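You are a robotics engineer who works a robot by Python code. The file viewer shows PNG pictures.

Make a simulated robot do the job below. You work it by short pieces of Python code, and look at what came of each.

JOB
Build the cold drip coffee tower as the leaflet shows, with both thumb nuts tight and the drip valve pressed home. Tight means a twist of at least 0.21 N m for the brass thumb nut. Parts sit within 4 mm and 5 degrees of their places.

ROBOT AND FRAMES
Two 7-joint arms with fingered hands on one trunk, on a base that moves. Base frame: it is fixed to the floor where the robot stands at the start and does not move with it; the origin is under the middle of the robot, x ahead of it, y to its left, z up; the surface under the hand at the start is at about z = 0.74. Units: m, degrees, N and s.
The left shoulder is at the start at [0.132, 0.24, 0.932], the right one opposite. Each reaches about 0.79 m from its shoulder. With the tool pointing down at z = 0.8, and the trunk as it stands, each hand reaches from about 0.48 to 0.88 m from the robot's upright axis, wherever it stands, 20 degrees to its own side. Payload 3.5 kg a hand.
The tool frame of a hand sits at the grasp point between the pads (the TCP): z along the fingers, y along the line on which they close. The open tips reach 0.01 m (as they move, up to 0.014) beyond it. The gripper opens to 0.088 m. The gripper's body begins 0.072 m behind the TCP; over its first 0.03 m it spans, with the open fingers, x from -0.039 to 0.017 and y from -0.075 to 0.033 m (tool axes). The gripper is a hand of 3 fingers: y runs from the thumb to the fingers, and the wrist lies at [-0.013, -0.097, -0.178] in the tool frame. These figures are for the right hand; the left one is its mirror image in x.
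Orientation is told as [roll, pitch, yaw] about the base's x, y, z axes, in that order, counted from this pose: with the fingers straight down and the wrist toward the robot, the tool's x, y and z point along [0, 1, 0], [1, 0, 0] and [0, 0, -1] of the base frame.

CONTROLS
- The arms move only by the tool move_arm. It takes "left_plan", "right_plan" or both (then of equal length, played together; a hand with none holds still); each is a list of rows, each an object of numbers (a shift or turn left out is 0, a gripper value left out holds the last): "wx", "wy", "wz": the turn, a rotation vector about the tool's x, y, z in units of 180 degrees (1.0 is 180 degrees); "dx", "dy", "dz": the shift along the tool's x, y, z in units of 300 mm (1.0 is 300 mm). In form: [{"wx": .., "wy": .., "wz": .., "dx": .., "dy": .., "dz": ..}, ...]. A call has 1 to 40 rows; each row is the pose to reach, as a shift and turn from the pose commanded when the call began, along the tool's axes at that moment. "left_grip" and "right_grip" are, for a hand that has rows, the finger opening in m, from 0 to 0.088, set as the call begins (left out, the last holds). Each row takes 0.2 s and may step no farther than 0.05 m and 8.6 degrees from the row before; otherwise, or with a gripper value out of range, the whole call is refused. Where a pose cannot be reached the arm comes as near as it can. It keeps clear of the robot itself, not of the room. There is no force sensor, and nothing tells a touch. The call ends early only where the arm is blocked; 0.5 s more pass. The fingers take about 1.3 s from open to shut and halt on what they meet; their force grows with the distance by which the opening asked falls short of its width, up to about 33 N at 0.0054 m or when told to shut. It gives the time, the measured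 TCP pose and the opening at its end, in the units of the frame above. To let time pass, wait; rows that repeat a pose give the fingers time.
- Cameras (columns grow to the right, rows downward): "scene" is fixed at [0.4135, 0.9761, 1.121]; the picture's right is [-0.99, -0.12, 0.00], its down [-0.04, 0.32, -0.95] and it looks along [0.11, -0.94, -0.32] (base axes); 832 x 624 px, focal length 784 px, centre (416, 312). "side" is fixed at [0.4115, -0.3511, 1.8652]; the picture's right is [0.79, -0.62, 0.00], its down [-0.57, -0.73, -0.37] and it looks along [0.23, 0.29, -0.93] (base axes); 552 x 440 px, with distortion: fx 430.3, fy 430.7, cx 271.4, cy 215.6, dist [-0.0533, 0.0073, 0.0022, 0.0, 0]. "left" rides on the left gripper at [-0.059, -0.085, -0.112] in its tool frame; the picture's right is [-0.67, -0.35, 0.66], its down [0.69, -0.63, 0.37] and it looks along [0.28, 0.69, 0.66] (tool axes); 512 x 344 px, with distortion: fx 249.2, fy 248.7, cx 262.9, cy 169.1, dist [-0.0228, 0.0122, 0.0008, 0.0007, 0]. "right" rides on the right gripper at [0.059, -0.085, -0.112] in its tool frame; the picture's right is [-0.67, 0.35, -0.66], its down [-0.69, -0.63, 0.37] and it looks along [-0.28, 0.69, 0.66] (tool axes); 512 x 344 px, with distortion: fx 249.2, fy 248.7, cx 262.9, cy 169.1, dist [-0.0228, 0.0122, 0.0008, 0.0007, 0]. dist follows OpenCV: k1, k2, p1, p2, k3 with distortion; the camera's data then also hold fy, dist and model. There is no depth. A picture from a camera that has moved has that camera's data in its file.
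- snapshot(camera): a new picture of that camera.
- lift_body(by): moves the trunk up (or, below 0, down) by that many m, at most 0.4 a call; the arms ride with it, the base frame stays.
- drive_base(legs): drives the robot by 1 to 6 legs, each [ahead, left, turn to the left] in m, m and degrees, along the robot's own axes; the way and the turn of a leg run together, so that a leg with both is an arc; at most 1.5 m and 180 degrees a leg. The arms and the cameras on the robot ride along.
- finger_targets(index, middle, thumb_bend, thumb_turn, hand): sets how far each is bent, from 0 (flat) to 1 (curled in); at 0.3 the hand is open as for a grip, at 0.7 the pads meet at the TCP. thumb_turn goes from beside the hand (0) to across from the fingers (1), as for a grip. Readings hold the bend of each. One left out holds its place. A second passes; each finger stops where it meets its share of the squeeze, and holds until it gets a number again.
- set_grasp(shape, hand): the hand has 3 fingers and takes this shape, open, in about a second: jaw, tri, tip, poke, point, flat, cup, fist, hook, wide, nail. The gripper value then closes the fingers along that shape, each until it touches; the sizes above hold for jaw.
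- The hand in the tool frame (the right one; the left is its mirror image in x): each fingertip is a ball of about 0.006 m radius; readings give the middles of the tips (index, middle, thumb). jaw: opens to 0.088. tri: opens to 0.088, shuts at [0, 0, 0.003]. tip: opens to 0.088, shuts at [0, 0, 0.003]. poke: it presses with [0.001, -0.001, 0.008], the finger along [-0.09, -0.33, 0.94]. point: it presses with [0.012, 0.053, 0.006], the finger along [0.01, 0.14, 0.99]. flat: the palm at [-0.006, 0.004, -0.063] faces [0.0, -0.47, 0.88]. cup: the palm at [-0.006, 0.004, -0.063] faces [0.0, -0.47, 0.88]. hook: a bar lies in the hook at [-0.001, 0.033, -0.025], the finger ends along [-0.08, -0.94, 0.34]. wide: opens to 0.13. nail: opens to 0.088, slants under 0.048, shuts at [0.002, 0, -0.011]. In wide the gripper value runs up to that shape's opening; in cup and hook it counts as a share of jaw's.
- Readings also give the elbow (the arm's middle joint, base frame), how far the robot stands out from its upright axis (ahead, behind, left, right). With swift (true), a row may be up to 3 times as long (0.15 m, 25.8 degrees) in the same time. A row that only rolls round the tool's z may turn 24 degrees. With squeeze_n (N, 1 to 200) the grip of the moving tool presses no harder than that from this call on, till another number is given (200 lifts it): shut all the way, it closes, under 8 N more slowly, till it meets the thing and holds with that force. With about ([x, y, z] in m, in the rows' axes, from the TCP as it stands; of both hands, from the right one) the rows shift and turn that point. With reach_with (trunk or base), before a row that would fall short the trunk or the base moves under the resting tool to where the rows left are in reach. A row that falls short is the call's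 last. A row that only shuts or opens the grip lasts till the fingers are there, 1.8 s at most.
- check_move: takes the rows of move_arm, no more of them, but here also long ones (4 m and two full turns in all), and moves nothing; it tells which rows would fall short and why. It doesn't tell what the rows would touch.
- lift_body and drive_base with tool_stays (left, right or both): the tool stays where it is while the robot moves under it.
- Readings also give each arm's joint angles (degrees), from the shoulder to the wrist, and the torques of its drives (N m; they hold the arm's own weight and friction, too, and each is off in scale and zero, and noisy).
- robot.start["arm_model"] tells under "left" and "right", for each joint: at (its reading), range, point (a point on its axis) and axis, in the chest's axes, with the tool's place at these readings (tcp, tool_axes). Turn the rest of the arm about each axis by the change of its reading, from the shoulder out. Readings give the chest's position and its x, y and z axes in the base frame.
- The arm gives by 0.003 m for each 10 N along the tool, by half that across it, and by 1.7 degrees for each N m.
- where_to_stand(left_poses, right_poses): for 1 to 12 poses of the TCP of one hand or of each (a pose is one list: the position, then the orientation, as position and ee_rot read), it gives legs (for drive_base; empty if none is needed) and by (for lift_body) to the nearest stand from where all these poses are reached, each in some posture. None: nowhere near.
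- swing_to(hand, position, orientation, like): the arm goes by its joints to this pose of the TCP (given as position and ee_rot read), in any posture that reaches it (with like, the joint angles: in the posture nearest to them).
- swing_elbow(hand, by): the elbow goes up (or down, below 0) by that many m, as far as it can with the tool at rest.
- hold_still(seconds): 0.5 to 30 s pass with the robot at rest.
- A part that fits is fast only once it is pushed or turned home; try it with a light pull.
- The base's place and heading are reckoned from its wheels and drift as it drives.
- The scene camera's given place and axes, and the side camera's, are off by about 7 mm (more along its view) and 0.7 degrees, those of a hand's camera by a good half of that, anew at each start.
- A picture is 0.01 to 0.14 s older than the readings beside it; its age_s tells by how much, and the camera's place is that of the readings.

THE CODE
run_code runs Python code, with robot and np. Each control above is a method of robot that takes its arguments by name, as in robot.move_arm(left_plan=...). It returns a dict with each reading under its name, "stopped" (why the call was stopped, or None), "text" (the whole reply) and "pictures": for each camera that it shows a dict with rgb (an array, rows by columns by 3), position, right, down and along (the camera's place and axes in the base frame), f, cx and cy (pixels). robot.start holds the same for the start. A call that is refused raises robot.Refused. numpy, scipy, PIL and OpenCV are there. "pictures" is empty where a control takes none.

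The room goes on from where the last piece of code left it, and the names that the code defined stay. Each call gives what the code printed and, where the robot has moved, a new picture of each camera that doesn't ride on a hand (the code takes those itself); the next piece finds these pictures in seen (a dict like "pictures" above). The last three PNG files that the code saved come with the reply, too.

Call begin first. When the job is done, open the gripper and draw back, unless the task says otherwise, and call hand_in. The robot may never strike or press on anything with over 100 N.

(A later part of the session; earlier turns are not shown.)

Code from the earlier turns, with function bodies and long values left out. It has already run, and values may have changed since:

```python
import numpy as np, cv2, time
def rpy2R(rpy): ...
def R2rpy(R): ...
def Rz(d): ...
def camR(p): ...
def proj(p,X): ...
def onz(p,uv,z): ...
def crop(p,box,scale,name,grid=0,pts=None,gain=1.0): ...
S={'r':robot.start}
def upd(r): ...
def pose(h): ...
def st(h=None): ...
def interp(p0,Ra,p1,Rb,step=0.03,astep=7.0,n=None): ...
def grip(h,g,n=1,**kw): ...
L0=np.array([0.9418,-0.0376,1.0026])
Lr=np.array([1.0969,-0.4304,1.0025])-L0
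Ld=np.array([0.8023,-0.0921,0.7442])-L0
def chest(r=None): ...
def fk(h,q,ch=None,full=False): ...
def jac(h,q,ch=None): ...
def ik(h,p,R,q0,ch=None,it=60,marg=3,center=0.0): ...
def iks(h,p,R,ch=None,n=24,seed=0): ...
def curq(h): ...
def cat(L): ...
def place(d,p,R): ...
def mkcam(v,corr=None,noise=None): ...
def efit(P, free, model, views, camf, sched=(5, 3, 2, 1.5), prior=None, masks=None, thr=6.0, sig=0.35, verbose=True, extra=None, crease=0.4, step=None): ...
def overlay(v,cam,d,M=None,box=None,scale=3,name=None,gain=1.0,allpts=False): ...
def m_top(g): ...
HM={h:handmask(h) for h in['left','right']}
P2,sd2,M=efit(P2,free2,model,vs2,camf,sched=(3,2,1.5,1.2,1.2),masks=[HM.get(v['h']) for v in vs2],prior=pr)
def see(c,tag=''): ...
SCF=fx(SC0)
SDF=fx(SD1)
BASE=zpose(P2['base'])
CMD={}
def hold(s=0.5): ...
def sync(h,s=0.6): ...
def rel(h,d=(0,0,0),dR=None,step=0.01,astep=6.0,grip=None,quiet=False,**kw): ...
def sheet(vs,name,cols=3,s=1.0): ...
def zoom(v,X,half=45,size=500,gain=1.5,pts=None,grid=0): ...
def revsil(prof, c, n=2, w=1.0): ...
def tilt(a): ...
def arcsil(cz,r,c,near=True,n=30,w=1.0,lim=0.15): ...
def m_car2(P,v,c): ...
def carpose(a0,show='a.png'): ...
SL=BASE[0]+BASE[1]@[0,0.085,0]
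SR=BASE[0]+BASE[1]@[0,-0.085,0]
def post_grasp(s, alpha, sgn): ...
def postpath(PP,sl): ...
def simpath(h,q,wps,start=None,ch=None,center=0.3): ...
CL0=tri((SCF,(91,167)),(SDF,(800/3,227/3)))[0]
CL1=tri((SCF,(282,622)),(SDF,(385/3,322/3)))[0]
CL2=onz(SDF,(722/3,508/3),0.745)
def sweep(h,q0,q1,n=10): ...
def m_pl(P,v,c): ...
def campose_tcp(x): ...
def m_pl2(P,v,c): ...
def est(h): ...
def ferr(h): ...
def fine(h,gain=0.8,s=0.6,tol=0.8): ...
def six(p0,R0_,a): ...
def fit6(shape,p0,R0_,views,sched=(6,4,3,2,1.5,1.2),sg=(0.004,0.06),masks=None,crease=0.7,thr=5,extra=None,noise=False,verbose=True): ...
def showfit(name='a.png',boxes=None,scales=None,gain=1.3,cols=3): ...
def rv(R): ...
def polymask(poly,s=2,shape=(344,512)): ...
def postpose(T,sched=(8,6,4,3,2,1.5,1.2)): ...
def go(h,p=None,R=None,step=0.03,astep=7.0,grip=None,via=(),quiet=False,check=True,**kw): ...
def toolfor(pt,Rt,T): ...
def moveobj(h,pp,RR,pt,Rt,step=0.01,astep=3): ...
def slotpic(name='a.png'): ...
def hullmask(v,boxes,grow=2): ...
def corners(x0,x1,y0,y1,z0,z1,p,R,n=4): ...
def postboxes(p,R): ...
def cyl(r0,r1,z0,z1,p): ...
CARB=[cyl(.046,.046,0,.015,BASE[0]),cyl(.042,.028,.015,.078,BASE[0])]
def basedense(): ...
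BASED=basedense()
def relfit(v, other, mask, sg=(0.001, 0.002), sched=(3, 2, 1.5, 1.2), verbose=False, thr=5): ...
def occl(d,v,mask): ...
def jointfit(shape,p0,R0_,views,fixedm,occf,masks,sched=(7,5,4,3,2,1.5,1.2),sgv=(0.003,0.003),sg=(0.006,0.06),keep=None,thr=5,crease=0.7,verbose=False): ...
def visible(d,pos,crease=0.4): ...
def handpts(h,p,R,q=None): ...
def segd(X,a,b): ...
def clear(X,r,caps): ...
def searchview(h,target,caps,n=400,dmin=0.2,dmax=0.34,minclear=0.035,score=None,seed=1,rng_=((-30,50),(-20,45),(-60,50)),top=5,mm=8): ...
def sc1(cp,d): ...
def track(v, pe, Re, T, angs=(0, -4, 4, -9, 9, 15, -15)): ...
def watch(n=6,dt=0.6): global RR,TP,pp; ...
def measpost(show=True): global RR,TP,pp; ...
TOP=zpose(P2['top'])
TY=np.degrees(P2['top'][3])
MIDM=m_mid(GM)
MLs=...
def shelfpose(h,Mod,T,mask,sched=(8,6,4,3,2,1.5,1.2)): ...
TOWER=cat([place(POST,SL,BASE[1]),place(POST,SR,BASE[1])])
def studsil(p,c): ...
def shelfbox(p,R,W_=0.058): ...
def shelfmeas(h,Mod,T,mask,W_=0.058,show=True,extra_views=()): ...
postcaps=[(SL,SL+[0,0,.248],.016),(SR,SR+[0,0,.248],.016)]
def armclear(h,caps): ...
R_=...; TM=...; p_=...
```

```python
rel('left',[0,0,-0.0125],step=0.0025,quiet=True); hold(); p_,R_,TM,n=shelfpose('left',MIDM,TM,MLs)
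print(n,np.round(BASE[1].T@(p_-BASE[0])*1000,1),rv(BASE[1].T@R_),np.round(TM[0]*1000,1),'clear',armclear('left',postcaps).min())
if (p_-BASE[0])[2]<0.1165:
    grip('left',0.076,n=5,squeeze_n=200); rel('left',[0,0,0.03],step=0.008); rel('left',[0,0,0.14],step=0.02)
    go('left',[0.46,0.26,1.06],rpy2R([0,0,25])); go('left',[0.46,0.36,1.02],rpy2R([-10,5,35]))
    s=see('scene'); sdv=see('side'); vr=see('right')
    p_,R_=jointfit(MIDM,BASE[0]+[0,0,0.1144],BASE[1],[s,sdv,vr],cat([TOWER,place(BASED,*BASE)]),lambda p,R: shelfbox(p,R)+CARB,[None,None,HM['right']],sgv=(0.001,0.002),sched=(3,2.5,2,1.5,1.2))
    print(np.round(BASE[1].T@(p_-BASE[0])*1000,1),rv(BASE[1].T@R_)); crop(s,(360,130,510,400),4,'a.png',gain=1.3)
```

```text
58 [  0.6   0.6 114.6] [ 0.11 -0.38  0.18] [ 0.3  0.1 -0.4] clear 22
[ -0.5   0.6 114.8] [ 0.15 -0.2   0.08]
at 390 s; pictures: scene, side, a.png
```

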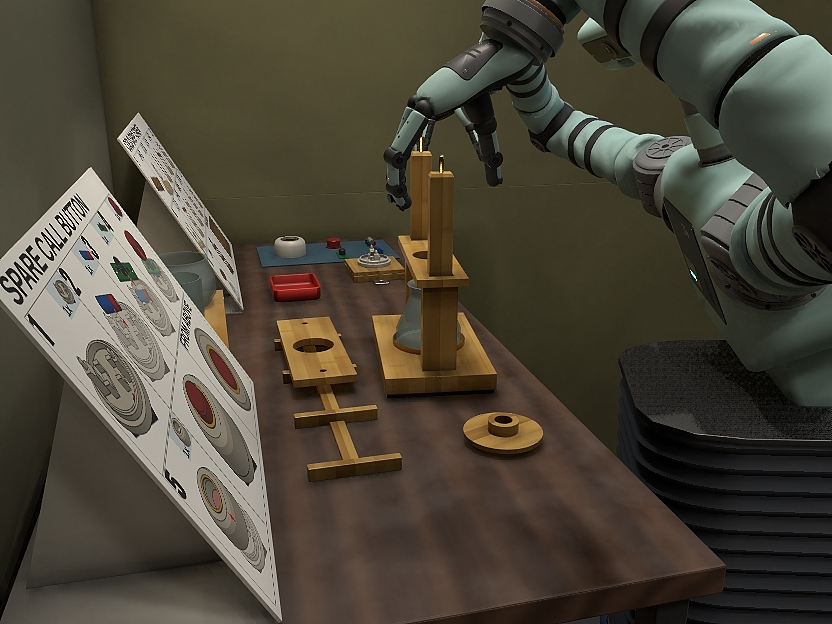

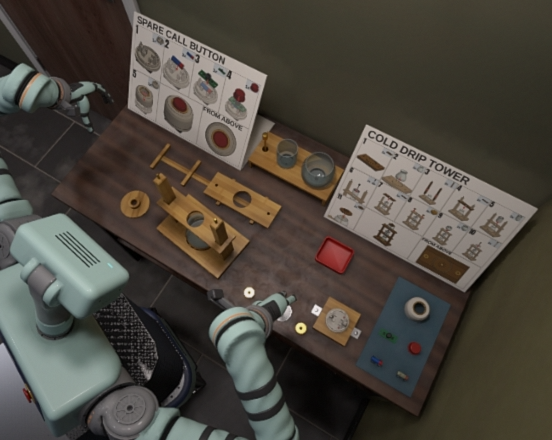

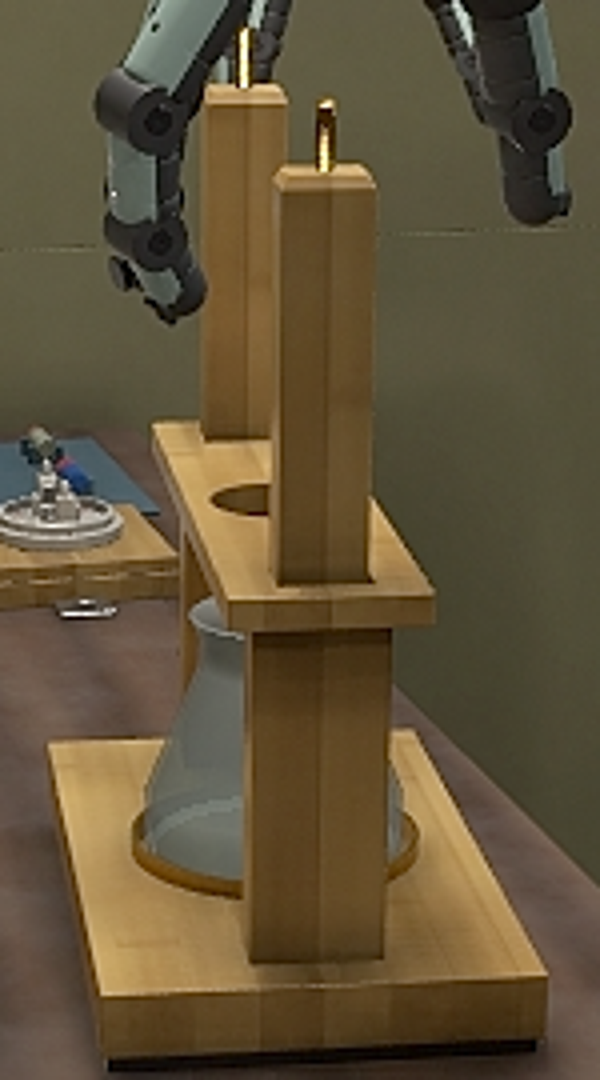

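```python
def armpts(h,q,ch=None):
    p,R,pts,axs=fk(h,q,ch,True); X,r=handpts(h,p,R)
    F=np.linspace(pts[3],pts[5],7); U=np.linspace(pts[1],pts[3],6)
    return np.r_[X,F,U],np.r_[r,np.linspace(0.052,0.045,7),[0.056]*6]
def tcaps(level):
    c=[(SL,SL+[0,0,.248],.016),(SR,SR+[0,0,.248],.016),(BASE[0],BASE[0]+[0,0,.05],.045)]
    B=lambda y,z: BASE[0]+BASE[1]@[0,y,z]
    c.append((B(-.085,.11),B(.085,.11),.032))
    if level>=1: c.append((B(0,.11),B(0,.19),.03))
    if level>=2: c+= [(BASE[0]+BASE[1]@[x,-.095,.234],BASE[0]+BASE[1]@[x,.095,.234],.014) for x in(-.026,0,.026)]
    if level>=3: c.append((B(0,.27),B(0,.29),.046))
    return c
def leafd(X,r,O,U,V):
    # distance to a leaflet rectangle
    a=np.clip((X-O)@U/(U@U),0,1); b=np.clip((X-O)@V/(V@V),0,1); return (np.linalg.norm(X-(O+a[:,None]*U+b[:,None]*V),axis=1)-r).min()
def clr(h,q,level,ch=None,skip=0):
    X,r=armpts(h,q,ch); X=X[skip:]; r=r[skip:]
    return min((segd(X,a,b)-r-rr).min() for a,b,rr in tcaps(level)), min(leafd(X,r,CL2,CL1-CL2,CL0-CL2),leafd(X,r,L0,Lr,Ld))
def selfmotion(h,p,R,q0,ch=None,n=14,stepd=8):
    q,e=ik(h,p,R,q0,ch)
    if e>1e-3: return []
    out=[q]
    for sg in(1,-1):
        qq=q.copy(); prev=None
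        for i in range(n):
            nv=np.linalg.svd(jac(h,qq,ch))[2][-1]
            nv=nv*(sg*np.sign(nv[2]) if prev is None else np.sign(nv@prev)); prev=nv
            q2,e=ik(h,p,R,qq+nv*stepd*1.5,ch,it=15)
            if e>1e-3 or np.abs(q2-qq).max()<1: break
            qq=q2; out.append(qq)
    return out
def best(h,p,R,level,q0,ch=None):
    L=selfmotion(h,np.array(p,float),R,q0,ch)
    if not L: return None
    c=[clr(h,q,level,ch) for q in L]; i=int(np.argmax([min(x) for x in c])); return np.round(c[i],3),np.round(L[i]).astype(int).tolist(),np.round(fk(h,L[i],ch,True)[2][3],2)
qR=np.array([129,48,-90,80,-130,88,-132.])
for nm,p,lev in [('cup',[0.8143,0.0938,0.842],0),('globe',[0.8498,0.0032,0.835],2),('valve',[0.789,0.159,0.853],3)]:
    for h,yaws in(('right',[0,21,45]),('left',[21,0,-30,-60])):
        for y in yaws: print(nm,h,y,best(h,p,rpy2R([0,0,y]),lev,qR))
```

```text
cup right 0 None
cup right 21 None
cup right 45 None
cup left 21 (array([-0.042,  0.066]), [121, 22, -74, 25, -142, 86, -153], array([0.46, 0.18, 0.99]))
cup left 0 (array([0.   , 0.066]), [120, 32, -77, 37, -126, 76, -166], array([0.46, 0.23, 0.99]))
cup left -30 None
cup left -60 None
globe right 0 None
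globe right 21 None
globe right 45 None
globe left 21 None
globe left 0 None
globe left -30 None
globe left -60 None
valve right 0 None
valve right 21 None
valve right 45 None
valve left 21 (array([0.018, 0.005]), [125, 43, -91, 55, -128, 84, -141], array([0.45, 0.28, 1.02]))
valve left 0 (array([0.043, 0.004]), [122, 49, -86, 58, -119, 73, -159], array([0.44, 0.31, 1.02]))
valve left -30 None
valve left -60 None
at 390 s; pictures: none, as the robot has not moved
```

```python
TF=Rz(21.5)
def uvz(X): return np.round(TF.T@np.array(X),3)
print('table FR corner',uvz(onz(SDF,(1255/3,1248/3),0.74)),'FL',uvz(onz(SDF,(157/3,582/3),0.74)),'back',uvz(onz(SDF,(1415/3,880/3),0.74)),uvz(onz(SDF,(900/3,385/3),0.74)))
print('skirting',uvz(onz(SDF,(1100/3,1195/3),0.0)),uvz(onz(SDF,(1040/3,1318/3),0.0)))
s=see('scene'); sdv=see('side')
sheet([crop(sdv,(60,240,290,440),4,None,grid=20,gain=2.0),crop(s,(600,300,832,624),2.5,None,grid=20,gain=2.0)],'a.png')
print(robot.where_to_stand(right_poses=[[0.8143,0.0938,0.842,0,0,10],[0.8143,0.0938,0.95,0,0,10],[0.502,0.063,1.05,0,0,13],[0.502,0.063,0.93,0,0,13]])['text'])
print(S['r']['stands out'])
```

```text
table FR corner [ 0.374 -0.817  0.74 ] FL [0.377 0.325 0.74 ] back [ 0.718 -0.82   0.74 ] [ 0.929 -0.184  0.74 ]
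skirting [ 0.408 -0.835  0.   ] [ 0.235 -0.834  0.   ]
legs: [[0.075, 0.0, 0.0], [0.0, 0.0, 30.0]]
by: 0.0
[0.564, 0.247, 0.587, 0.553]
at 390 s; pictures: scene, side, a.png
```

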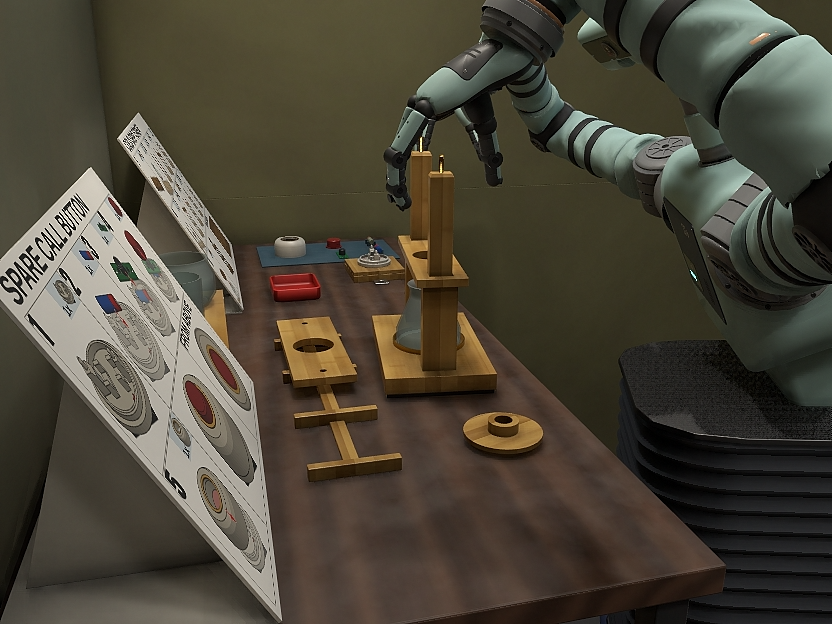

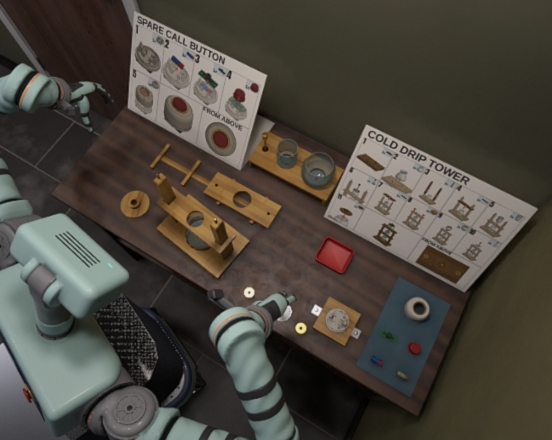

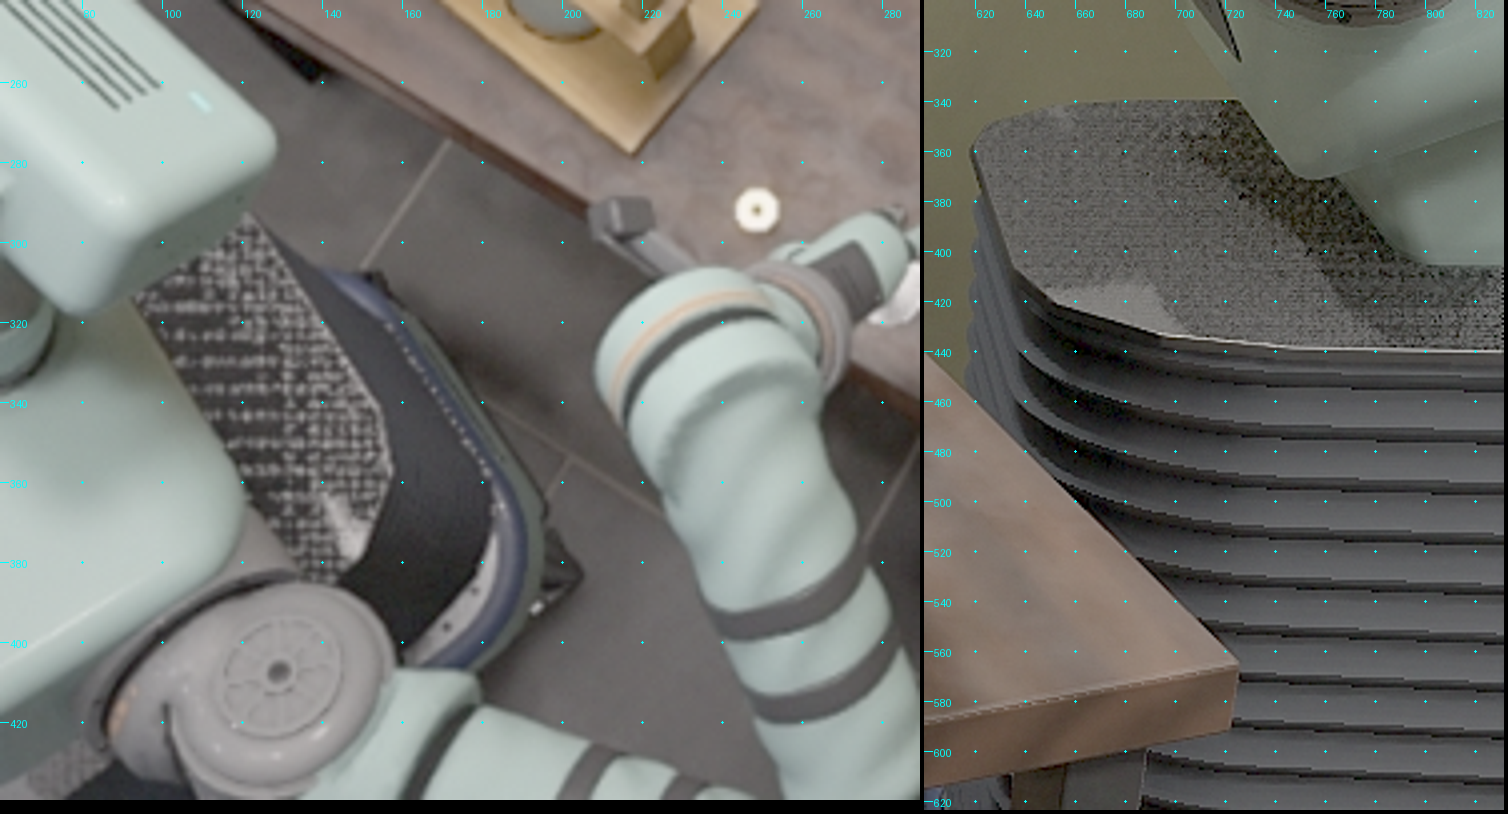

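```python
print('base pts',onz(SDF,(205,383),0.03),onz(SDF,(180,335),0.12),onz(SDF,(155,307),0.05),onz(SDF,(195,380),0.15),'bellows',onz(SDF,(156,345),0.72),onz(SCF,(620,362),0.72))
CH0=chest()
def chest_at(u,v,hd,ch=CH0):
    Q=Rz(hd); return TF@np.array([u,v,0])+Q@ch[0],Q@ch[1]
tasks=[('cup',[0.8143,0.0938,0.842],15,0),('globe',[0.8498,0.0032,0.835],15,2),('valve',[0.789,0.159,0.853],21,3),('cupPl',[0.502,0.063,0.94],13,0),('overTw',[0.502,0.063,1.06],13,0),('filter',[0.545,-0.225,0.81],0,0)]
for u,v,hd in [(0.06,-0.15,21.5),(0.06,-0.22,21.5),(0.05,-0.18,32),(0.05,-0.25,35)]:
    ch=chest_at(u,v,hd); print(u,v,hd)
    for nm,p,y,lev in tasks:
        b=best('right',p,rpy2R([0,0,y]),lev,qR,ch); print('   ',nm,b if b is None else (b[0],b[1],uvz(b[2])))
```

```text
base pts [ 0.2124 -0.1825  0.03  ] [0.2464 0.0148 0.12  ] [0.2202 0.1885 0.05  ] [ 0.2021 -0.1618  0.15  ] bellows [ 0.2413 -0.0932  0.72  ] [ 0.2479 -0.0158  0.72  ]
0.06 -0.15 21.5
    cup (array([0.102, 0.081]), [126, 43, -90, 72, -130, 83, -135], array([ 0.506, -0.436,  1.03 ]))
    globe (array([0.117, 0.033]), [151, 45, -141, 80, -85, 43, -127], array([ 0.465, -0.43 ,  1.13 ]))
    valve (array([0.042, 0.009]), [138, 30, -109, 62, -105, 68, -135], array([ 0.494, -0.356,  1.07 ]))
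    cupPl (array([0.028, 0.235]), [134, 36, -60, 118, -161, 155, -130], array([ 0.492, -0.387,  1.07 ]))
    overTw (array([0.076, 0.294]), [149, 39, -59, 101, -157, 161, -149], array([ 0.448, -0.391,  1.15 ]))
    filter None
0.06 -0.22 21.5
    cup (array([0.083, 0.081]), [147, 23, -131, 60, -83, 58, -128], array([ 0.483, -0.384,  1.1  ]))
    globe (array([0.123, 0.033]), [151, 35, -139, 75, -82, 46, -125], array([ 0.467, -0.453,  1.12 ]))
    valve (array([0.015, 0.009]), [148, 7, -144, 42, -55, 57, -144], array([ 0.468, -0.313,  1.07 ]))
    cupPl (array([0.028, 0.235]), [138, 24, -63, 105, -161, 151, -128], array([ 0.489, -0.397,  1.08 ]))
    overTw (array([0.076, 0.294]), [151, 26, -60, 88, -161, 160, -150], array([ 0.448, -0.391,  1.15 ]))
    filter None
0.05 -0.18 32
    cup (array([0.117, 0.081]), [125, 57, -92, 82, -132, 86, -130], array([ 0.533, -0.447,  1.04 ]))
    globe (array([0.127, 0.033]), [154, 59, -144, 90, -98, 47, -120], array([ 0.476, -0.456,  1.13 ]))
    valve (array([0.068, 0.009]), [109, 42, -58, 73, -161, 107, -152], array([ 0.555, -0.391,  0.96 ]))
    cupPl (array([0.028, 0.235]), [134, 44, -62, 122, -161, 160, -129], array([ 0.528, -0.38 ,  1.08 ]))
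    overTw (array([0.076, 0.294]), [152, 47, -65, 105, -152, 161, -144], array([ 0.47 , -0.389,  1.16 ]))
    filter None
0.05 -0.25 35
    cup (array([0.125, 0.081]), [127, 51, -93, 77, -133, 89, -128], array([ 0.548, -0.463,  1.04 ]))
    globe (array([0.136, 0.033]), [154, 53, -144, 89, -97, 49, -114], array([ 0.5  , -0.476,  1.14 ]))
    valve (array([0.072, 0.009]), [128, 39, -91, 65, -130, 87, -134], array([ 0.552, -0.4  ,  1.03 ]))
    cupPl (array([0.028, 0.235]), [141, 38, -72, 112, -147, 144, -114], array([ 0.515, -0.385,  1.11 ]))
    overTw (array([0.076, 0.294]), [153, 38, -68, 94, -155, 161, -143], array([ 0.47 , -0.389,  1.16 ]))
    filter None
at 390 s; pictures: none, as the robot has not moved
```

```python
ch=chest_at(0.05,-0.17,32)
tp=TOP[0]+TOP[1]@[0,-0.065,-0.002]
for nm,h,p,yaws,lev in [('filter','right',[0.545,-0.225,0.81],[-20,-45,-70],1),('nut1','right',[0.508,-0.134,0.75],[-20,-45,-70,100],2),('nut2','right',[0.557,-0.288,0.75],[-20,-45,-70],2),('topshelf end','right',tp,[TY+90,TY-90],1),('lid','left',[0.405,0.271,0.765],[30,60,90],3),('filterPl','right',[0.502,0.063,0.97],[13,-10,-30],0)]:
    for y in yaws:
        R=rpy2R([0,0,y]); sols=iks(h,p,R,ch,n=10); out=[]
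        for q in sols[:4]:
            b=best(h,p,R,lev,q,ch); out.append((b[0].tolist(),b[1]))
        print(nm,round(y),out)
```

```text
filter -20 []
filter -45 []
filter -70 []
nut1 -20 []
nut1 -45 []
nut1 -70 []
nut1 100 []
nut2 -20 []
nut2 -45 []
nut2 -70 []
topshelf end 111 [([0.084, 0.095], [70, 61, -28, 105, -114, 93, 123]), ([0.084, 0.095], [62, 30, 2, 104, 125, -143, 22]), ([-0.032, 0.095], [149, -6, 144, 105, -48, -109, -106])]
topshelf end -69 [([0.05, 0.063], [117, 48, -88, 94, -154, 155, -76])]
lid 30 [([0.072, 0.179], [-63, 130, 87, 140, -149, 82, -113])]
lid 60 [([0.013, 0.189], [-39, 144, 66, 137, 97, -97, 155]), ([0.013, 0.189], [-39, 144, 66, 137, -142, 97, -84])]
lid 90 [([-0.024, 0.211], [114, 65, -85, 136, -161, 145, -85])]
filterPl 13 [([0.037, 0.25], [138, 47, -61, 120, -158, 161, -133])]
filterPl -10 [([0.036, 0.258], [148, 44, -75, 113, -147, 161, -113])]
filterPl -30 [([0.025, 0.271], [154, 41, -85, 105, -137, 161, -99])]
at 390 s; pictures: none, as the robot has not moved
```

```python
CHL={0.0:CH0}; tot=0
for i in range(3):
    r=upd(robot.lift_body(by=0.1)); hold(); tot+=0.1; CHL[round(tot,1)]=chest()
    print(round(tot,1),chest()[0],'pitch',np.round(np.degrees(np.arcsin(-chest()[1][2,0])),1),S['r']['trunk travel left (down, up)'],S['r']['left_position'],S['r']['right_position'],S['r']['right_ee_rot'])
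sync('left',0); sync('right',0); st()
```

```text
0.1 [0.0459 0.0015 1.0663] pitch 14.2 [-0.15, 0.305] [0.4584, 0.3613, 1.1207] [0.4985, -0.2178, 1.0601] [12.1, 8.0, -10.1]
0.2 [0.0069 0.0014 1.1731] pitch 6.6 [-0.25, 0.205] [0.4592, 0.3615, 1.2196] [0.5002, -0.2189, 1.1599] [12.0, 8.2, -10.0]
0.3 [-0.0181  0.0007  1.277 ] pitch 1.8 [-0.35, 0.105] [0.4599, 0.3616, 1.3202] [0.4989, -0.2182, 1.2611] [12.1, 7.7, -10.1]
left p [0.4599, 0.3616, 1.3202] rpy [-10.2, 4.8, 35.4] gap 0.0761 jaw bend [0.36, 0.35, 0.35, 0.98] 
   q [89.9, 91.5, -56.1, 105.3, -131.9, 113.0, -143.4] tq [9.24, 2.37, 4.73, -1.54, -0.3, -0.18, -0.05] elb [0.1488, 0.4996, 1.3927]
right p [0.4989, -0.2182, 1.2611] rpy [12.1, 7.7, -10.1] gap 0.0829 jaw bend [0.3, 0.3, 0.33, 0.98] 
   q [93.9, 75.5, -67.4, 104.6, -119.6, 91.9, -140.1] tq [11.63, 3.03, 5.69, -1.67, -0.19, -0.24, -0.01] elb [0.2227, -0.4577, 1.3846]
   t 397.3 base [-0.0024, -0.0062, -0.2] chest [-0.0181, 0.0007, 1.277]
at 397 s; pictures: scene, side
```

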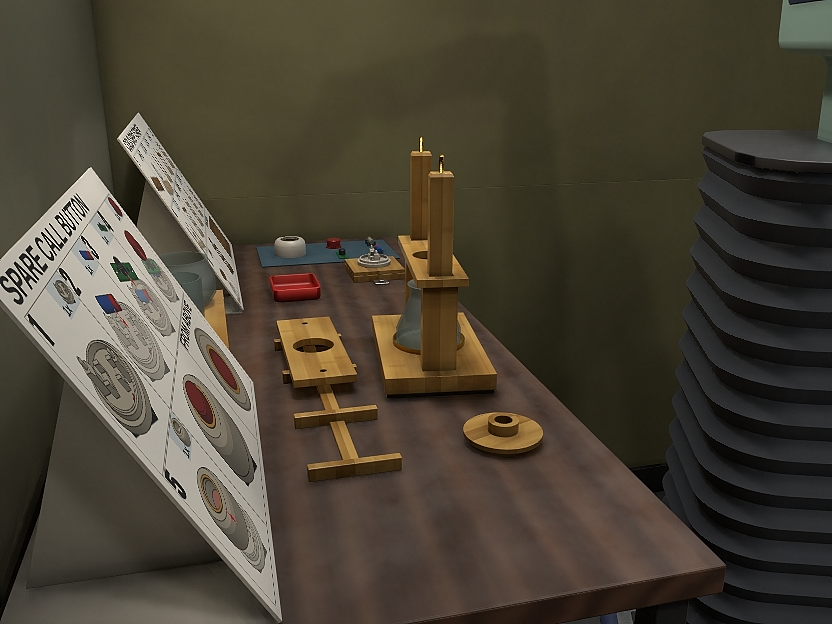

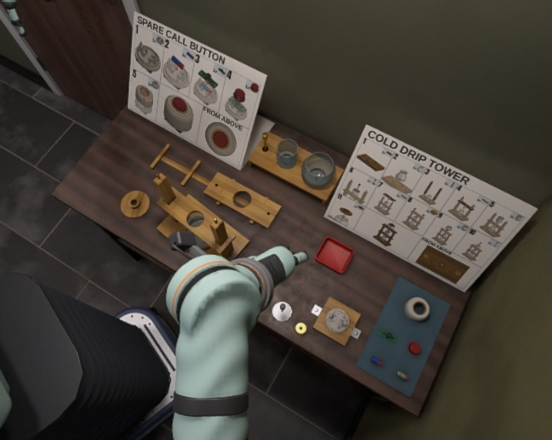

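```python
SC_clean=see('scene')
tasks=[('cup',[0.8143,0.0938,0.842],[15],0),('globe',[0.8498,0.0032,0.835],[15],2),('valve',[0.789,0.159,0.853],[21],3),('cupPl',[0.502,0.063,0.94],[13],0),('overTw',[0.502,0.063,1.08],[13],0),('valveTop',[0.502,0.063,1.2],[13],3),
 ('filter',[0.545,-0.225,0.81],[-10,-40],1),('nut1',[0.508,-0.134,0.75],[-10,-40],2),('nut2',[0.557,-0.288,0.75],[-10,-40],2),('nutL',list(SL+[0,0,.25]),[40,-40,-120],2),('nutR',list(SR+[0,0,.25]),[40,-40,-120],2)]
for lf in [0.1,0.2]:
    ch=chest_at(0.06,-0.17,32,CHL[lf]); print('lift',lf)
    for nm,p,ys,lev in tasks:
        for y in ys:
            b=best('right',p,rpy2R([0,0,y]),lev,np.array([120,60,-80,100,-130,95,-120.]),ch); print('   ',nm,y,b if b is None else (b[0],b[1],uvz(b[2])))
```

```text
lift 0.1
    cup 15 (array([0.097, 0.081]), [85, 40, -60, 68, -161, 88, -142], array([ 0.5  , -0.423,  1.02 ]))
    globe 15 (array([0.125, 0.033]), [123, 47, -142, 76, -99, 33, -109], array([ 0.491, -0.419,  1.18 ]))
    valve 21 (array([0.036, 0.009]), [89, 30, -58, 58, -161, 86, -147], array([ 0.5  , -0.369,  1.02 ]))
    cupPl 13 (array([0.028, 0.235]), [167, 26, -133, 125, -97, 51, -63], array([ 0.326, -0.29 ,  1.35 ]))
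    overTw 13 (array([0.086, 0.304]), [167, 46, -115, 116, -95, 84, -98], array([ 0.34 , -0.392,  1.36 ]))
    valveTop 13 (array([0.089, 0.363]), [139, 47, -65, 97, -150, 154, -148], array([ 0.425, -0.393,  1.28 ]))
    filter -10 None
    filter -40 None
    nut1 -10 None
    nut1 -40 (array([-0.012,  0.248]), [132, 19, -144, 137, -120, 65, 6], array([ 0.464, -0.269,  1.2  ]))
    nut2 -10 None
    nut2 -40 None
    nutL 40 (array([-0.002,  0.265]), [108, 33, -58, 111, -161, 130, -140], array([ 0.507, -0.35 ,  1.13 ]))
    nutL -40 (array([-0.014,  0.284]), [132, 18, -86, 78, -148, 161, -98], array([ 0.44 , -0.248,  1.21 ]))
    nutL -120 (array([-0.012,  0.256]), [137, 12, -112, 48, -88, 155, -38], array([ 0.428, -0.222,  1.21 ]))
    nutR 40 (array([-0.005,  0.297]), [167, 68, -127, 140, -109, 61, -105], array([ 0.341, -0.5  ,  1.32 ]))
    nutR -40 (array([-0.01 ,  0.327]), [127, 50, -82, 119, -143, 161, -86], array([ 0.472, -0.412,  1.23 ]))
    nutR -120 (array([-0.008,  0.29 ]), [116, 49, -77, 97, -112, 159, -17], array([ 0.491, -0.419,  1.18 ]))
lift 0.2
    cup 15 (array([0.063, 0.081]), [88, 21, -111, 31, -107, 47, -130], array([ 0.46 , -0.332,  1.13 ]))
    globe 15 (array([0.109, 0.033]), [96, 30, -143, 47, -78, 25, -122], array([ 0.464, -0.376,  1.18 ]))
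    valve 21 None
    cupPl 13 (array([0.028, 0.235]), [150, 3, -144, 116, -108, 33, -35], array([ 0.309, -0.197,  1.38 ]))
    overTw 13 (array([0.086, 0.304]), [167, 17, -143, 116, -72, 37, -80], array([ 0.252, -0.261,  1.46 ]))
    valveTop 13 (array([0.089, 0.363]), [113, 42, -61, 108, -160, 148, -137], array([ 0.444, -0.401,  1.31 ]))
    filter -10 None
    filter -40 (array([0.052, 0.256]), [98, 51, -138, 132, -156, 92, -22], array([ 0.456, -0.48 ,  1.22 ]))
    nut1 -10 None
    nut1 -40 (array([-0.013,  0.248]), [103, 16, -144, 115, -129, 71, -2], array([ 0.453, -0.297,  1.19 ]))
    nut2 -10 None
    nut2 -40 None
    nutL 40 (array([-0.002,  0.265]), [158, 5, -144, 107, -87, 15, -72], array([ 0.274, -0.205,  1.42 ]))
    nutL -40 (array([-0.014,  0.284]), [146, -6, -140, 71, -58, 88, -74], array([ 0.302, -0.162,  1.35 ]))
    nutL -120 (array([-0.012,  0.256]), [111, 1, -99, 32, -115, 158, -45], array([ 0.404, -0.202,  1.22 ]))
    nutR 40 (array([-0.005,  0.297]), [76, 60, -60, 138, -161, 111, -132], array([ 0.434, -0.536,  1.17 ]))
    nutR -40 (array([-0.01 ,  0.327]), [153, 19, -141, 114, -72, 67, -50], array([ 0.325, -0.268,  1.43 ]))
    nutR -120 (array([-0.008,  0.29 ]), [138, 23, -144, 90, -45, 98, -24], array([ 0.39 , -0.293,  1.38 ]))
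at 397 s; pictures: none, as the robot has not moved
```

```python
G={'t':np.zeros(3),'R':np.eye(3)}
def _tr(r):
    o=dict(r); t,Q=G['t'],G['R']
    for h in('left','right'):
        if h+'_position' in r:
            o[h+'_position']=np.round(Q@np.array(r[h+'_position'])+t,4).tolist(); o[h+'_elbow']=np.round(Q@np.array(r[h+'_elbow'])+t,3).tolist()
            o[h+'_ee_rot']=np.round(R2rpy(Q@rpy2R(r[h+'_ee_rot'])),3).tolist()
    o['chest position']=np.round(Q@np.array(r['chest position'])+t,4).tolist(); o['chest axes']=(np.array(r['chest axes'])@Q.T).tolist()
    return o
def upd(r):
    if 'left_position' in r: S['raw']=r; S['r']=_tr(r)
    if r.get('stopped'): print('STOPPED:',r['stopped'])
    return r
def snap(c):
    p=dict(robot.snapshot(camera=c)['pictures'][c])
    if c in('left','right'):
        p['position']=G['R']@p['position']+G['t']
        for k in('right','down','along'): p[k]=G['R']@p[k]
    return p
def swing(h,p,R,like=None):
    a=dict(hand=h,position=[float(x) for x in G['R'].T@(np.array(p)-G['t'])],orientation=[float(x) for x in R2rpy(G['R'].T@R)])
    if like is not None: a['like']=[float(x) for x in like]
    r=upd(robot.swing_to(**a)); CMD[h]=(np.array(p,float),R)
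    if r.get('stopped'): sync(h); raise RuntimeError('swing stopped')
    return r
def applyG(t,Q):
    G['t']=Q@G['t']+t; G['R']=Q@G['R']; S['r']=_tr(S['raw'])
    for h in CMD: CMD[h]=(Q@CMD[h][0]+t,Q@CMD[h][1])
def syncall():
    hold(0.8)
    for h in('left','right'):
        p,R,_=est(h); CMD[h]=(p,R)
r=upd(robot.drive_base(legs=[[0,0,32.2],[0.033,-0.174,0]])); print(r['robot x, y, heading'],r['stands out'])
upd(robot.lift_body(by=-0.17)); syncall(); st()
vr=see('right'); vl=see('left'); s=see('scene')
MIDP=(BASE[0]+[0,0,0.1146],BASE[1])
def worldmodel(): return cat(WM)
WM=[TOWER,place(BASED,*BASE),place(MIDM,*MIDP),place(m_top(P2['gt']),*TOP)]
sheet([overlay(x,mkcam(x),worldmodel(),box=(0,0,512,344),scale=1.65) for x in(vl,vr)],'a.png')
```

```text
[0.1184, -0.1298, 31.6] [0.565, 0.244, 0.567, 0.529]
left p [0.3212, 0.4182, 1.1508] rpy [-10.2, 4.8, 67.0] gap 0.0761 jaw bend [0.36, 0.35, 0.35, 0.98] 
   q [94.0, 101.6, -46.3, 113.8, -129.4, 118.0, -144.1] tq [6.35, 2.35, 4.64, -2.04, -0.3, -0.23, -0.04] elb [-0.013, 0.391, 1.212]
right p [0.6583, -0.0542, 1.0899] rpy [12.0, 7.7, 21.7] gap 0.0829 jaw bend [0.3, 0.3, 0.33, 0.98] 
   q [101.4, 84.5, -61.2, 115.7, -119.6, 97.5, -137.4] tq [9.63, 2.76, 5.58, -1.8, -0.28, -0.24, 0.05] elb [0.578, -0.406, 1.205]
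   t 404.5 base [0.1182, -0.1296, 31.6] chest [0.1467, -0.1129, 1.1026]
at 404 s; pictures: scene, side, a.png
```

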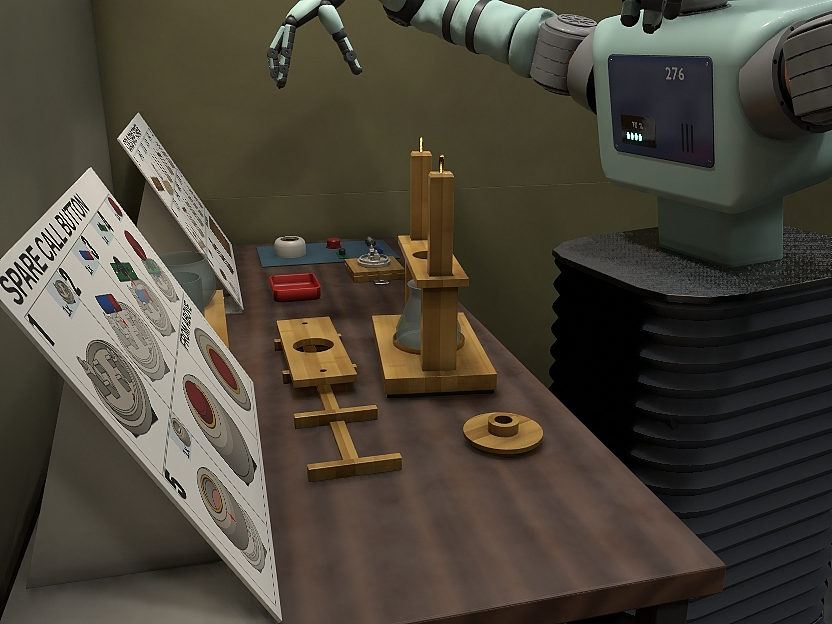

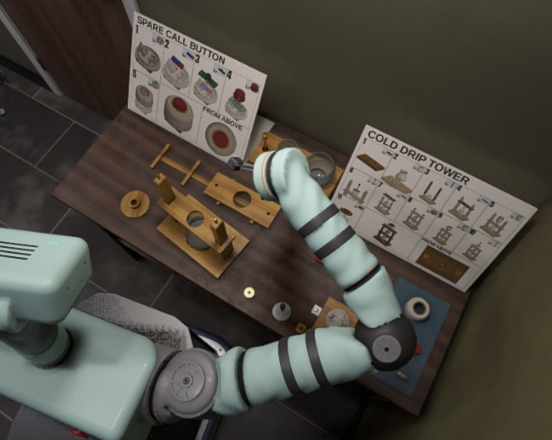

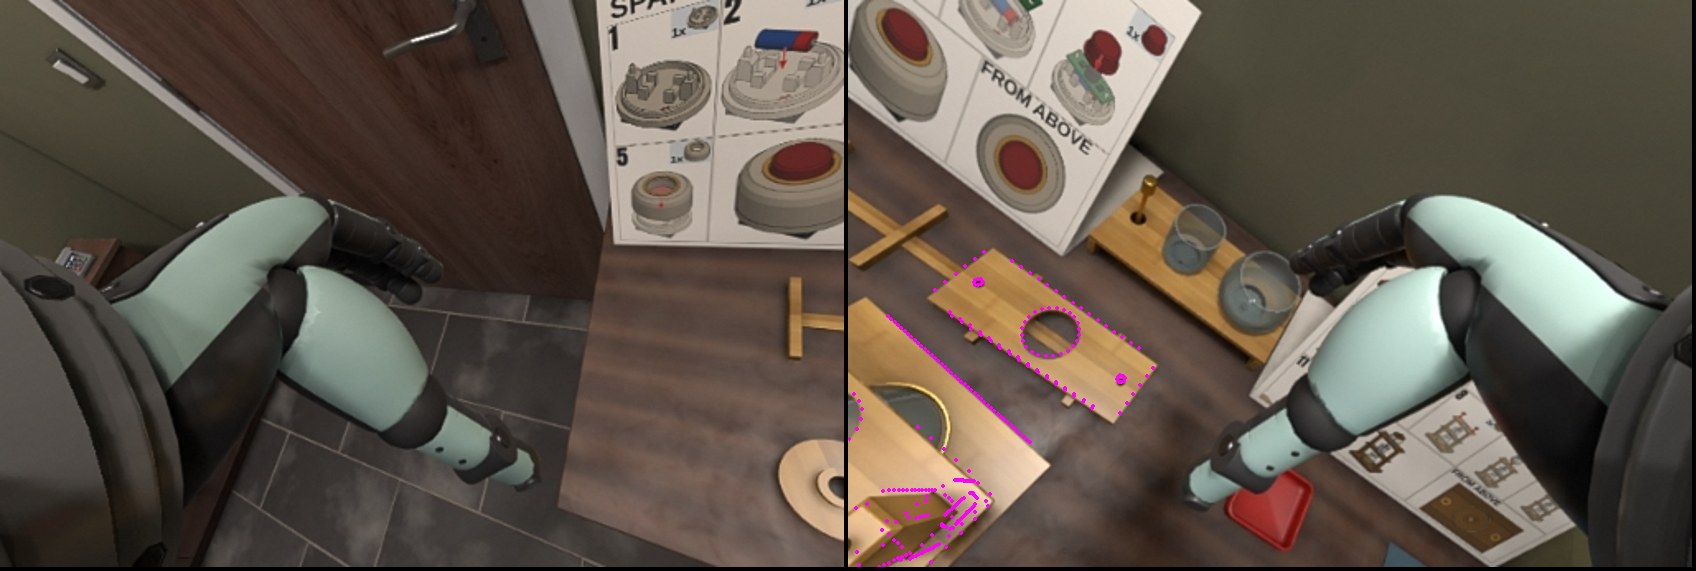

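```python
def obox(x0,x1,y0,y1,z0,z1,p,R): return (p+R@[(x0+x1)/2,(y0+y1)/2,(z0+z1)/2],R,np.array([x1-x0,y1-y0,z1-z0])/2)
def hidden(X,c,boxes,shrink=0.0006):
    hid=np.zeros(len(X),bool)
    for p,R,hs in boxes:
        o=(c-p)@R; d=(X-c)@R; hs=hs-shrink
        with np.errstate(divide='ignore',invalid='ignore'):
            t1=(-hs-o)/d; t2=(hs-o)/d
        tn=np.minimum(t1,t2).max(1); tf=np.maximum(t1,t2).min(1); hid|=(tn<tf)&(tn<0.997)&(tf>0)
    return hid
def towerboxes():
    B=[obox(-.065,.065,-.11,.11,-.024,0,*BASE),obox(-.029,.029,-.105,.105,-.01,0,*MIDP),obox(-.04,.04,-.04,.04,0,.03,*BASE),obox(-.027,.027,-.027,.027,0,.078,*BASE),obox(-.037,.037,-.105,.105,-.01,0,*TOPNOW)]
    for sl in(SL,SR): B+=[obox(-.02,.02,-.009,.009,0,.104,sl,BASE[1]),obox(-.013,.013,-.009,.009,.104,.226,sl,BASE[1])]
    return B+XB
XB=[]; TOPNOW=TOP; GT=P2['gt'].copy(); TOPM=m_top(GT)
def worldvis(c):
    d=cat([TOWER,place(BASED,*BASE),place(MIDM,*MIDP),place(TOPM,*TOPNOW)]); d['w']=d['w']*~hidden(d['X'],c,towerboxes()); return d
def register(views,masks=None,apply=True,sched=(6,4,3,2,1.5,1.2),sg=(0.005,0.005,0.008)):
    C0=BASE[0]; D={id(v):worldvis(v['position']) for v in views}
    def camf_(P,i,v):
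        pos,C,K,d=mkcam(v,None,P[f'n#{i}']); Q=Rz(np.degrees(P['G'][2])); return (Q@(pos-C0)+C0+np.r_[P['G'][:2],0],Q@C,K,d)
    PP=dict(G=np.zeros(3)); fr=dict(G=list(sg))
    for i in range(len(views)): PP[f'n#{i}']=np.zeros(6); fr[f'n#{i}']=[0.0006]*3+[0.0015]*3
    Q,sd,M=efit(PP,fr,lambda P,v,c: D[id(v)],views,camf_,sched=sched,masks=masks or [HM[v['h']] for v in views],crease=0.6)
    print('G',np.round(Q['G']*1000,2),'sd',np.round(sd['G']*1000,2),[np.round(camR(v)@Q[f'n#{i}'][:3]*1000,1) for i,v in enumerate(views)])
    S['reg']=[overlay(v,camf_(Q,i,v),D[id(v)],box=(0,0,512,344),scale=1.1) for i,v in enumerate(views)]
    if apply:
        Rq=Rz(np.degrees(Q['G'][2])); applyG(C0+np.r_[Q['G'][:2],0]-Rq@C0,Rq)
vs_=[vr]
go('right',[0.60,-0.06,1.10],rpy2R([10,25,25])); hold(); vs_.append(see('right'))
go('right',[0.66,-0.02,1.00],rpy2R([10,15,15])); hold(); vs_.append(see('right')); print(clr('right',curq('right'),0))
register(vs_); sheet(S['reg'],'a.png'); st('right')
```

```text
(np.float64(0.06322830079385226), np.float64(0.1902547985684832))
n 606 med|r| 0.084 inl 0.89
G [1.44 2.25 9.93] sd [0.45 0.45 1.2 ] [array([-0.4, -0.7,  0.2]), array([ 0.1, -0.2, -0.2]), array([ 0.3,  0.9, -0.7])]
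right p [0.6627, -0.0168, 0.9994] rpy [10.1, 15.0, 15.569] gap 0.0829 jaw bend [0.3, 0.3, 0.33, 0.98] 
   q [95.1, 74.6, -67.2, 113.0, -126.3, 96.0, -126.1] tq [11.97, 4.61, 5.87, -0.57, -0.16, -0.15, 0.06] elb [0.608, -0.36, 1.172]
   t 408.6 base [0.1182, -0.1296, 31.6] chest [0.1501, -0.1139, 1.1026]
at 409 s; pictures: scene, side, a.png
```

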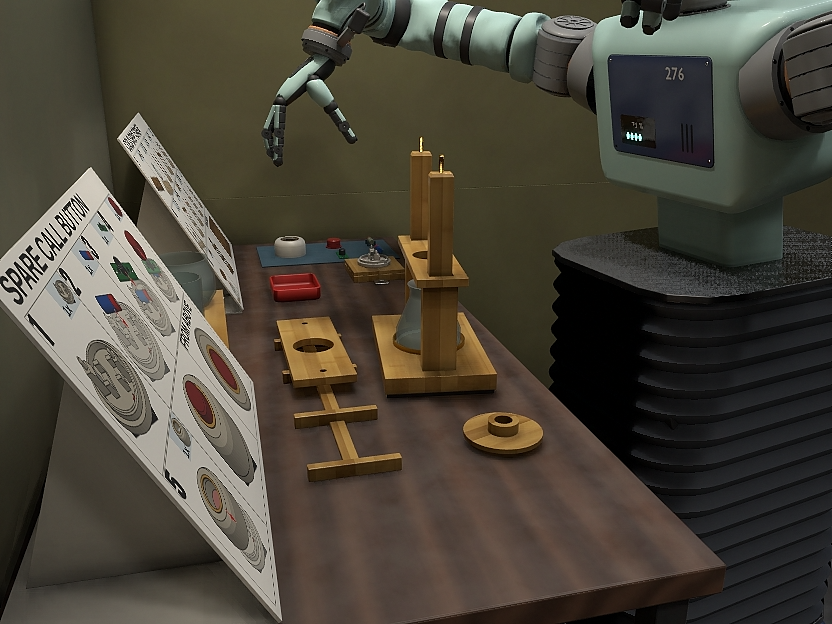

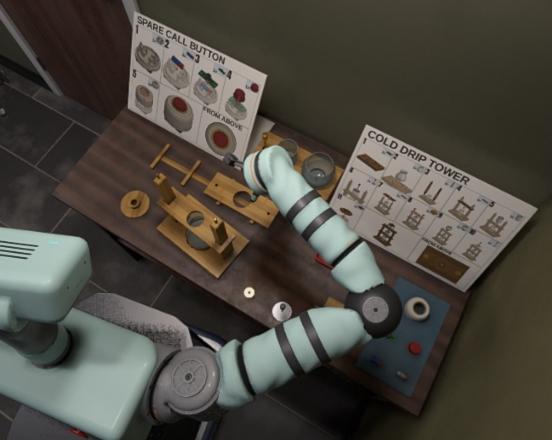

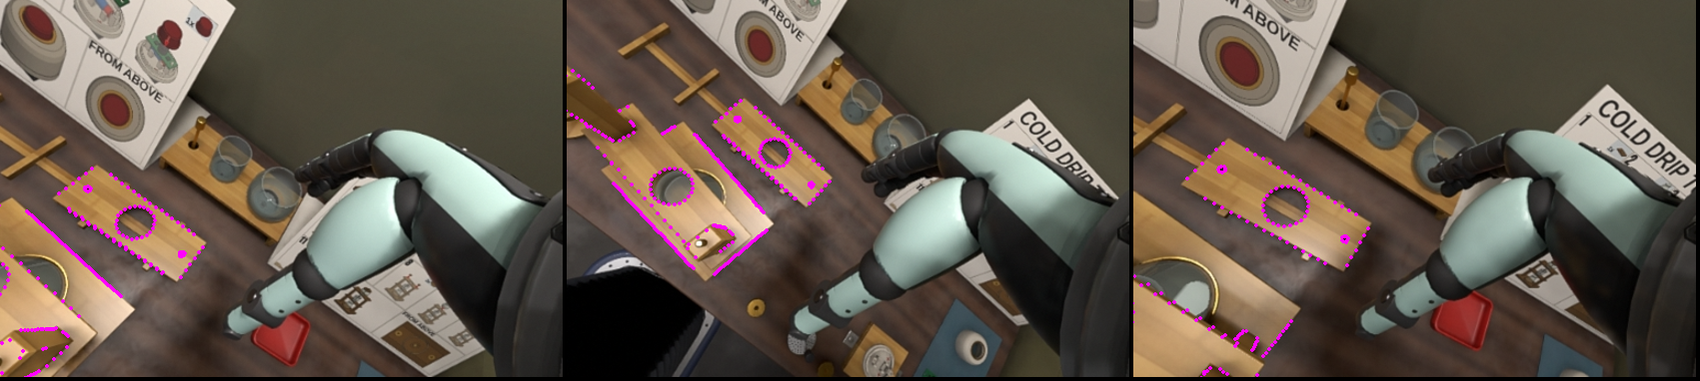

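```python
upd(robot.lift_body(by=-0.05,tool_stays='both')); syncall()
def plan_ok(h,wps,level,thr=0.02):
    q=curq(h); a,A=CMD[h]; worst=(9,9)
    for p,R in wps:
        for pp_,RR_ in interp(a,A,np.array(p,float),R,0.04,10):
            q,e=ik(h,pp_,RR_,q,it=15); c=clr(h,q,level); worst=(min(worst[0],c[0]),min(worst[1],c[1]))
        a,A=np.array(p,float),R
    print('  planned clearance tower/leaflets',np.round(worst,3),np.round(q)); return min(worst)>thr
Rc=rpy2R([0,0,15]); CUP=np.array([0.8143,0.0938,0.8496])
wps=[(np.array([0.77,0.0,0.94]),rpy2R([10,5,10])),(np.array([0.79,0.05,0.93]),rpy2R([5,10,25])),(CUP+[0,0,0.04],Rc)]
gv=[]
if plan_ok('right',wps,0):
    for p,R in wps:
        go('right',p,R,step=0.02,grip=0.078); hold(); gv.append(see('right')); print(clr('right',curq('right'),0))
    sheet([crop(x,(0,0,340,344),1.65,None,gain=1.3) for x in gv],'a.png'); st('right')
```

```text
planned clearance tower/leaflets [0.092 0.08 ] [ 101.   50.  -77.   75. -144.   87. -135.]
(np.float64(0.13445541030388092), np.float64(0.08459599134981077))
(np.float64(0.16096587648937333), np.float64(0.11346447070008567))
(np.float64(0.11748228337614693), np.float64(0.08075714523420487))
right p [0.8159, 0.0962, 0.8892] rpy [0.1, 0.1, 15.169] gap 0.0768 jaw bend [0.35, 0.35, 0.35, 0.98] 
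   q [101.5, 50.8, -77.1, 76.2, -144.0, 86.6, -134.8] tq [15.61, 5.39, 5.85, -0.21, -0.25, -0.14, 0.05] elb [0.641, -0.22, 1.078]
   t 417.1 base [0.1182, -0.1296, 31.6] chest [0.1682, -0.101, 1.0472]
at 417 s; pictures: scene, side, a.png
```

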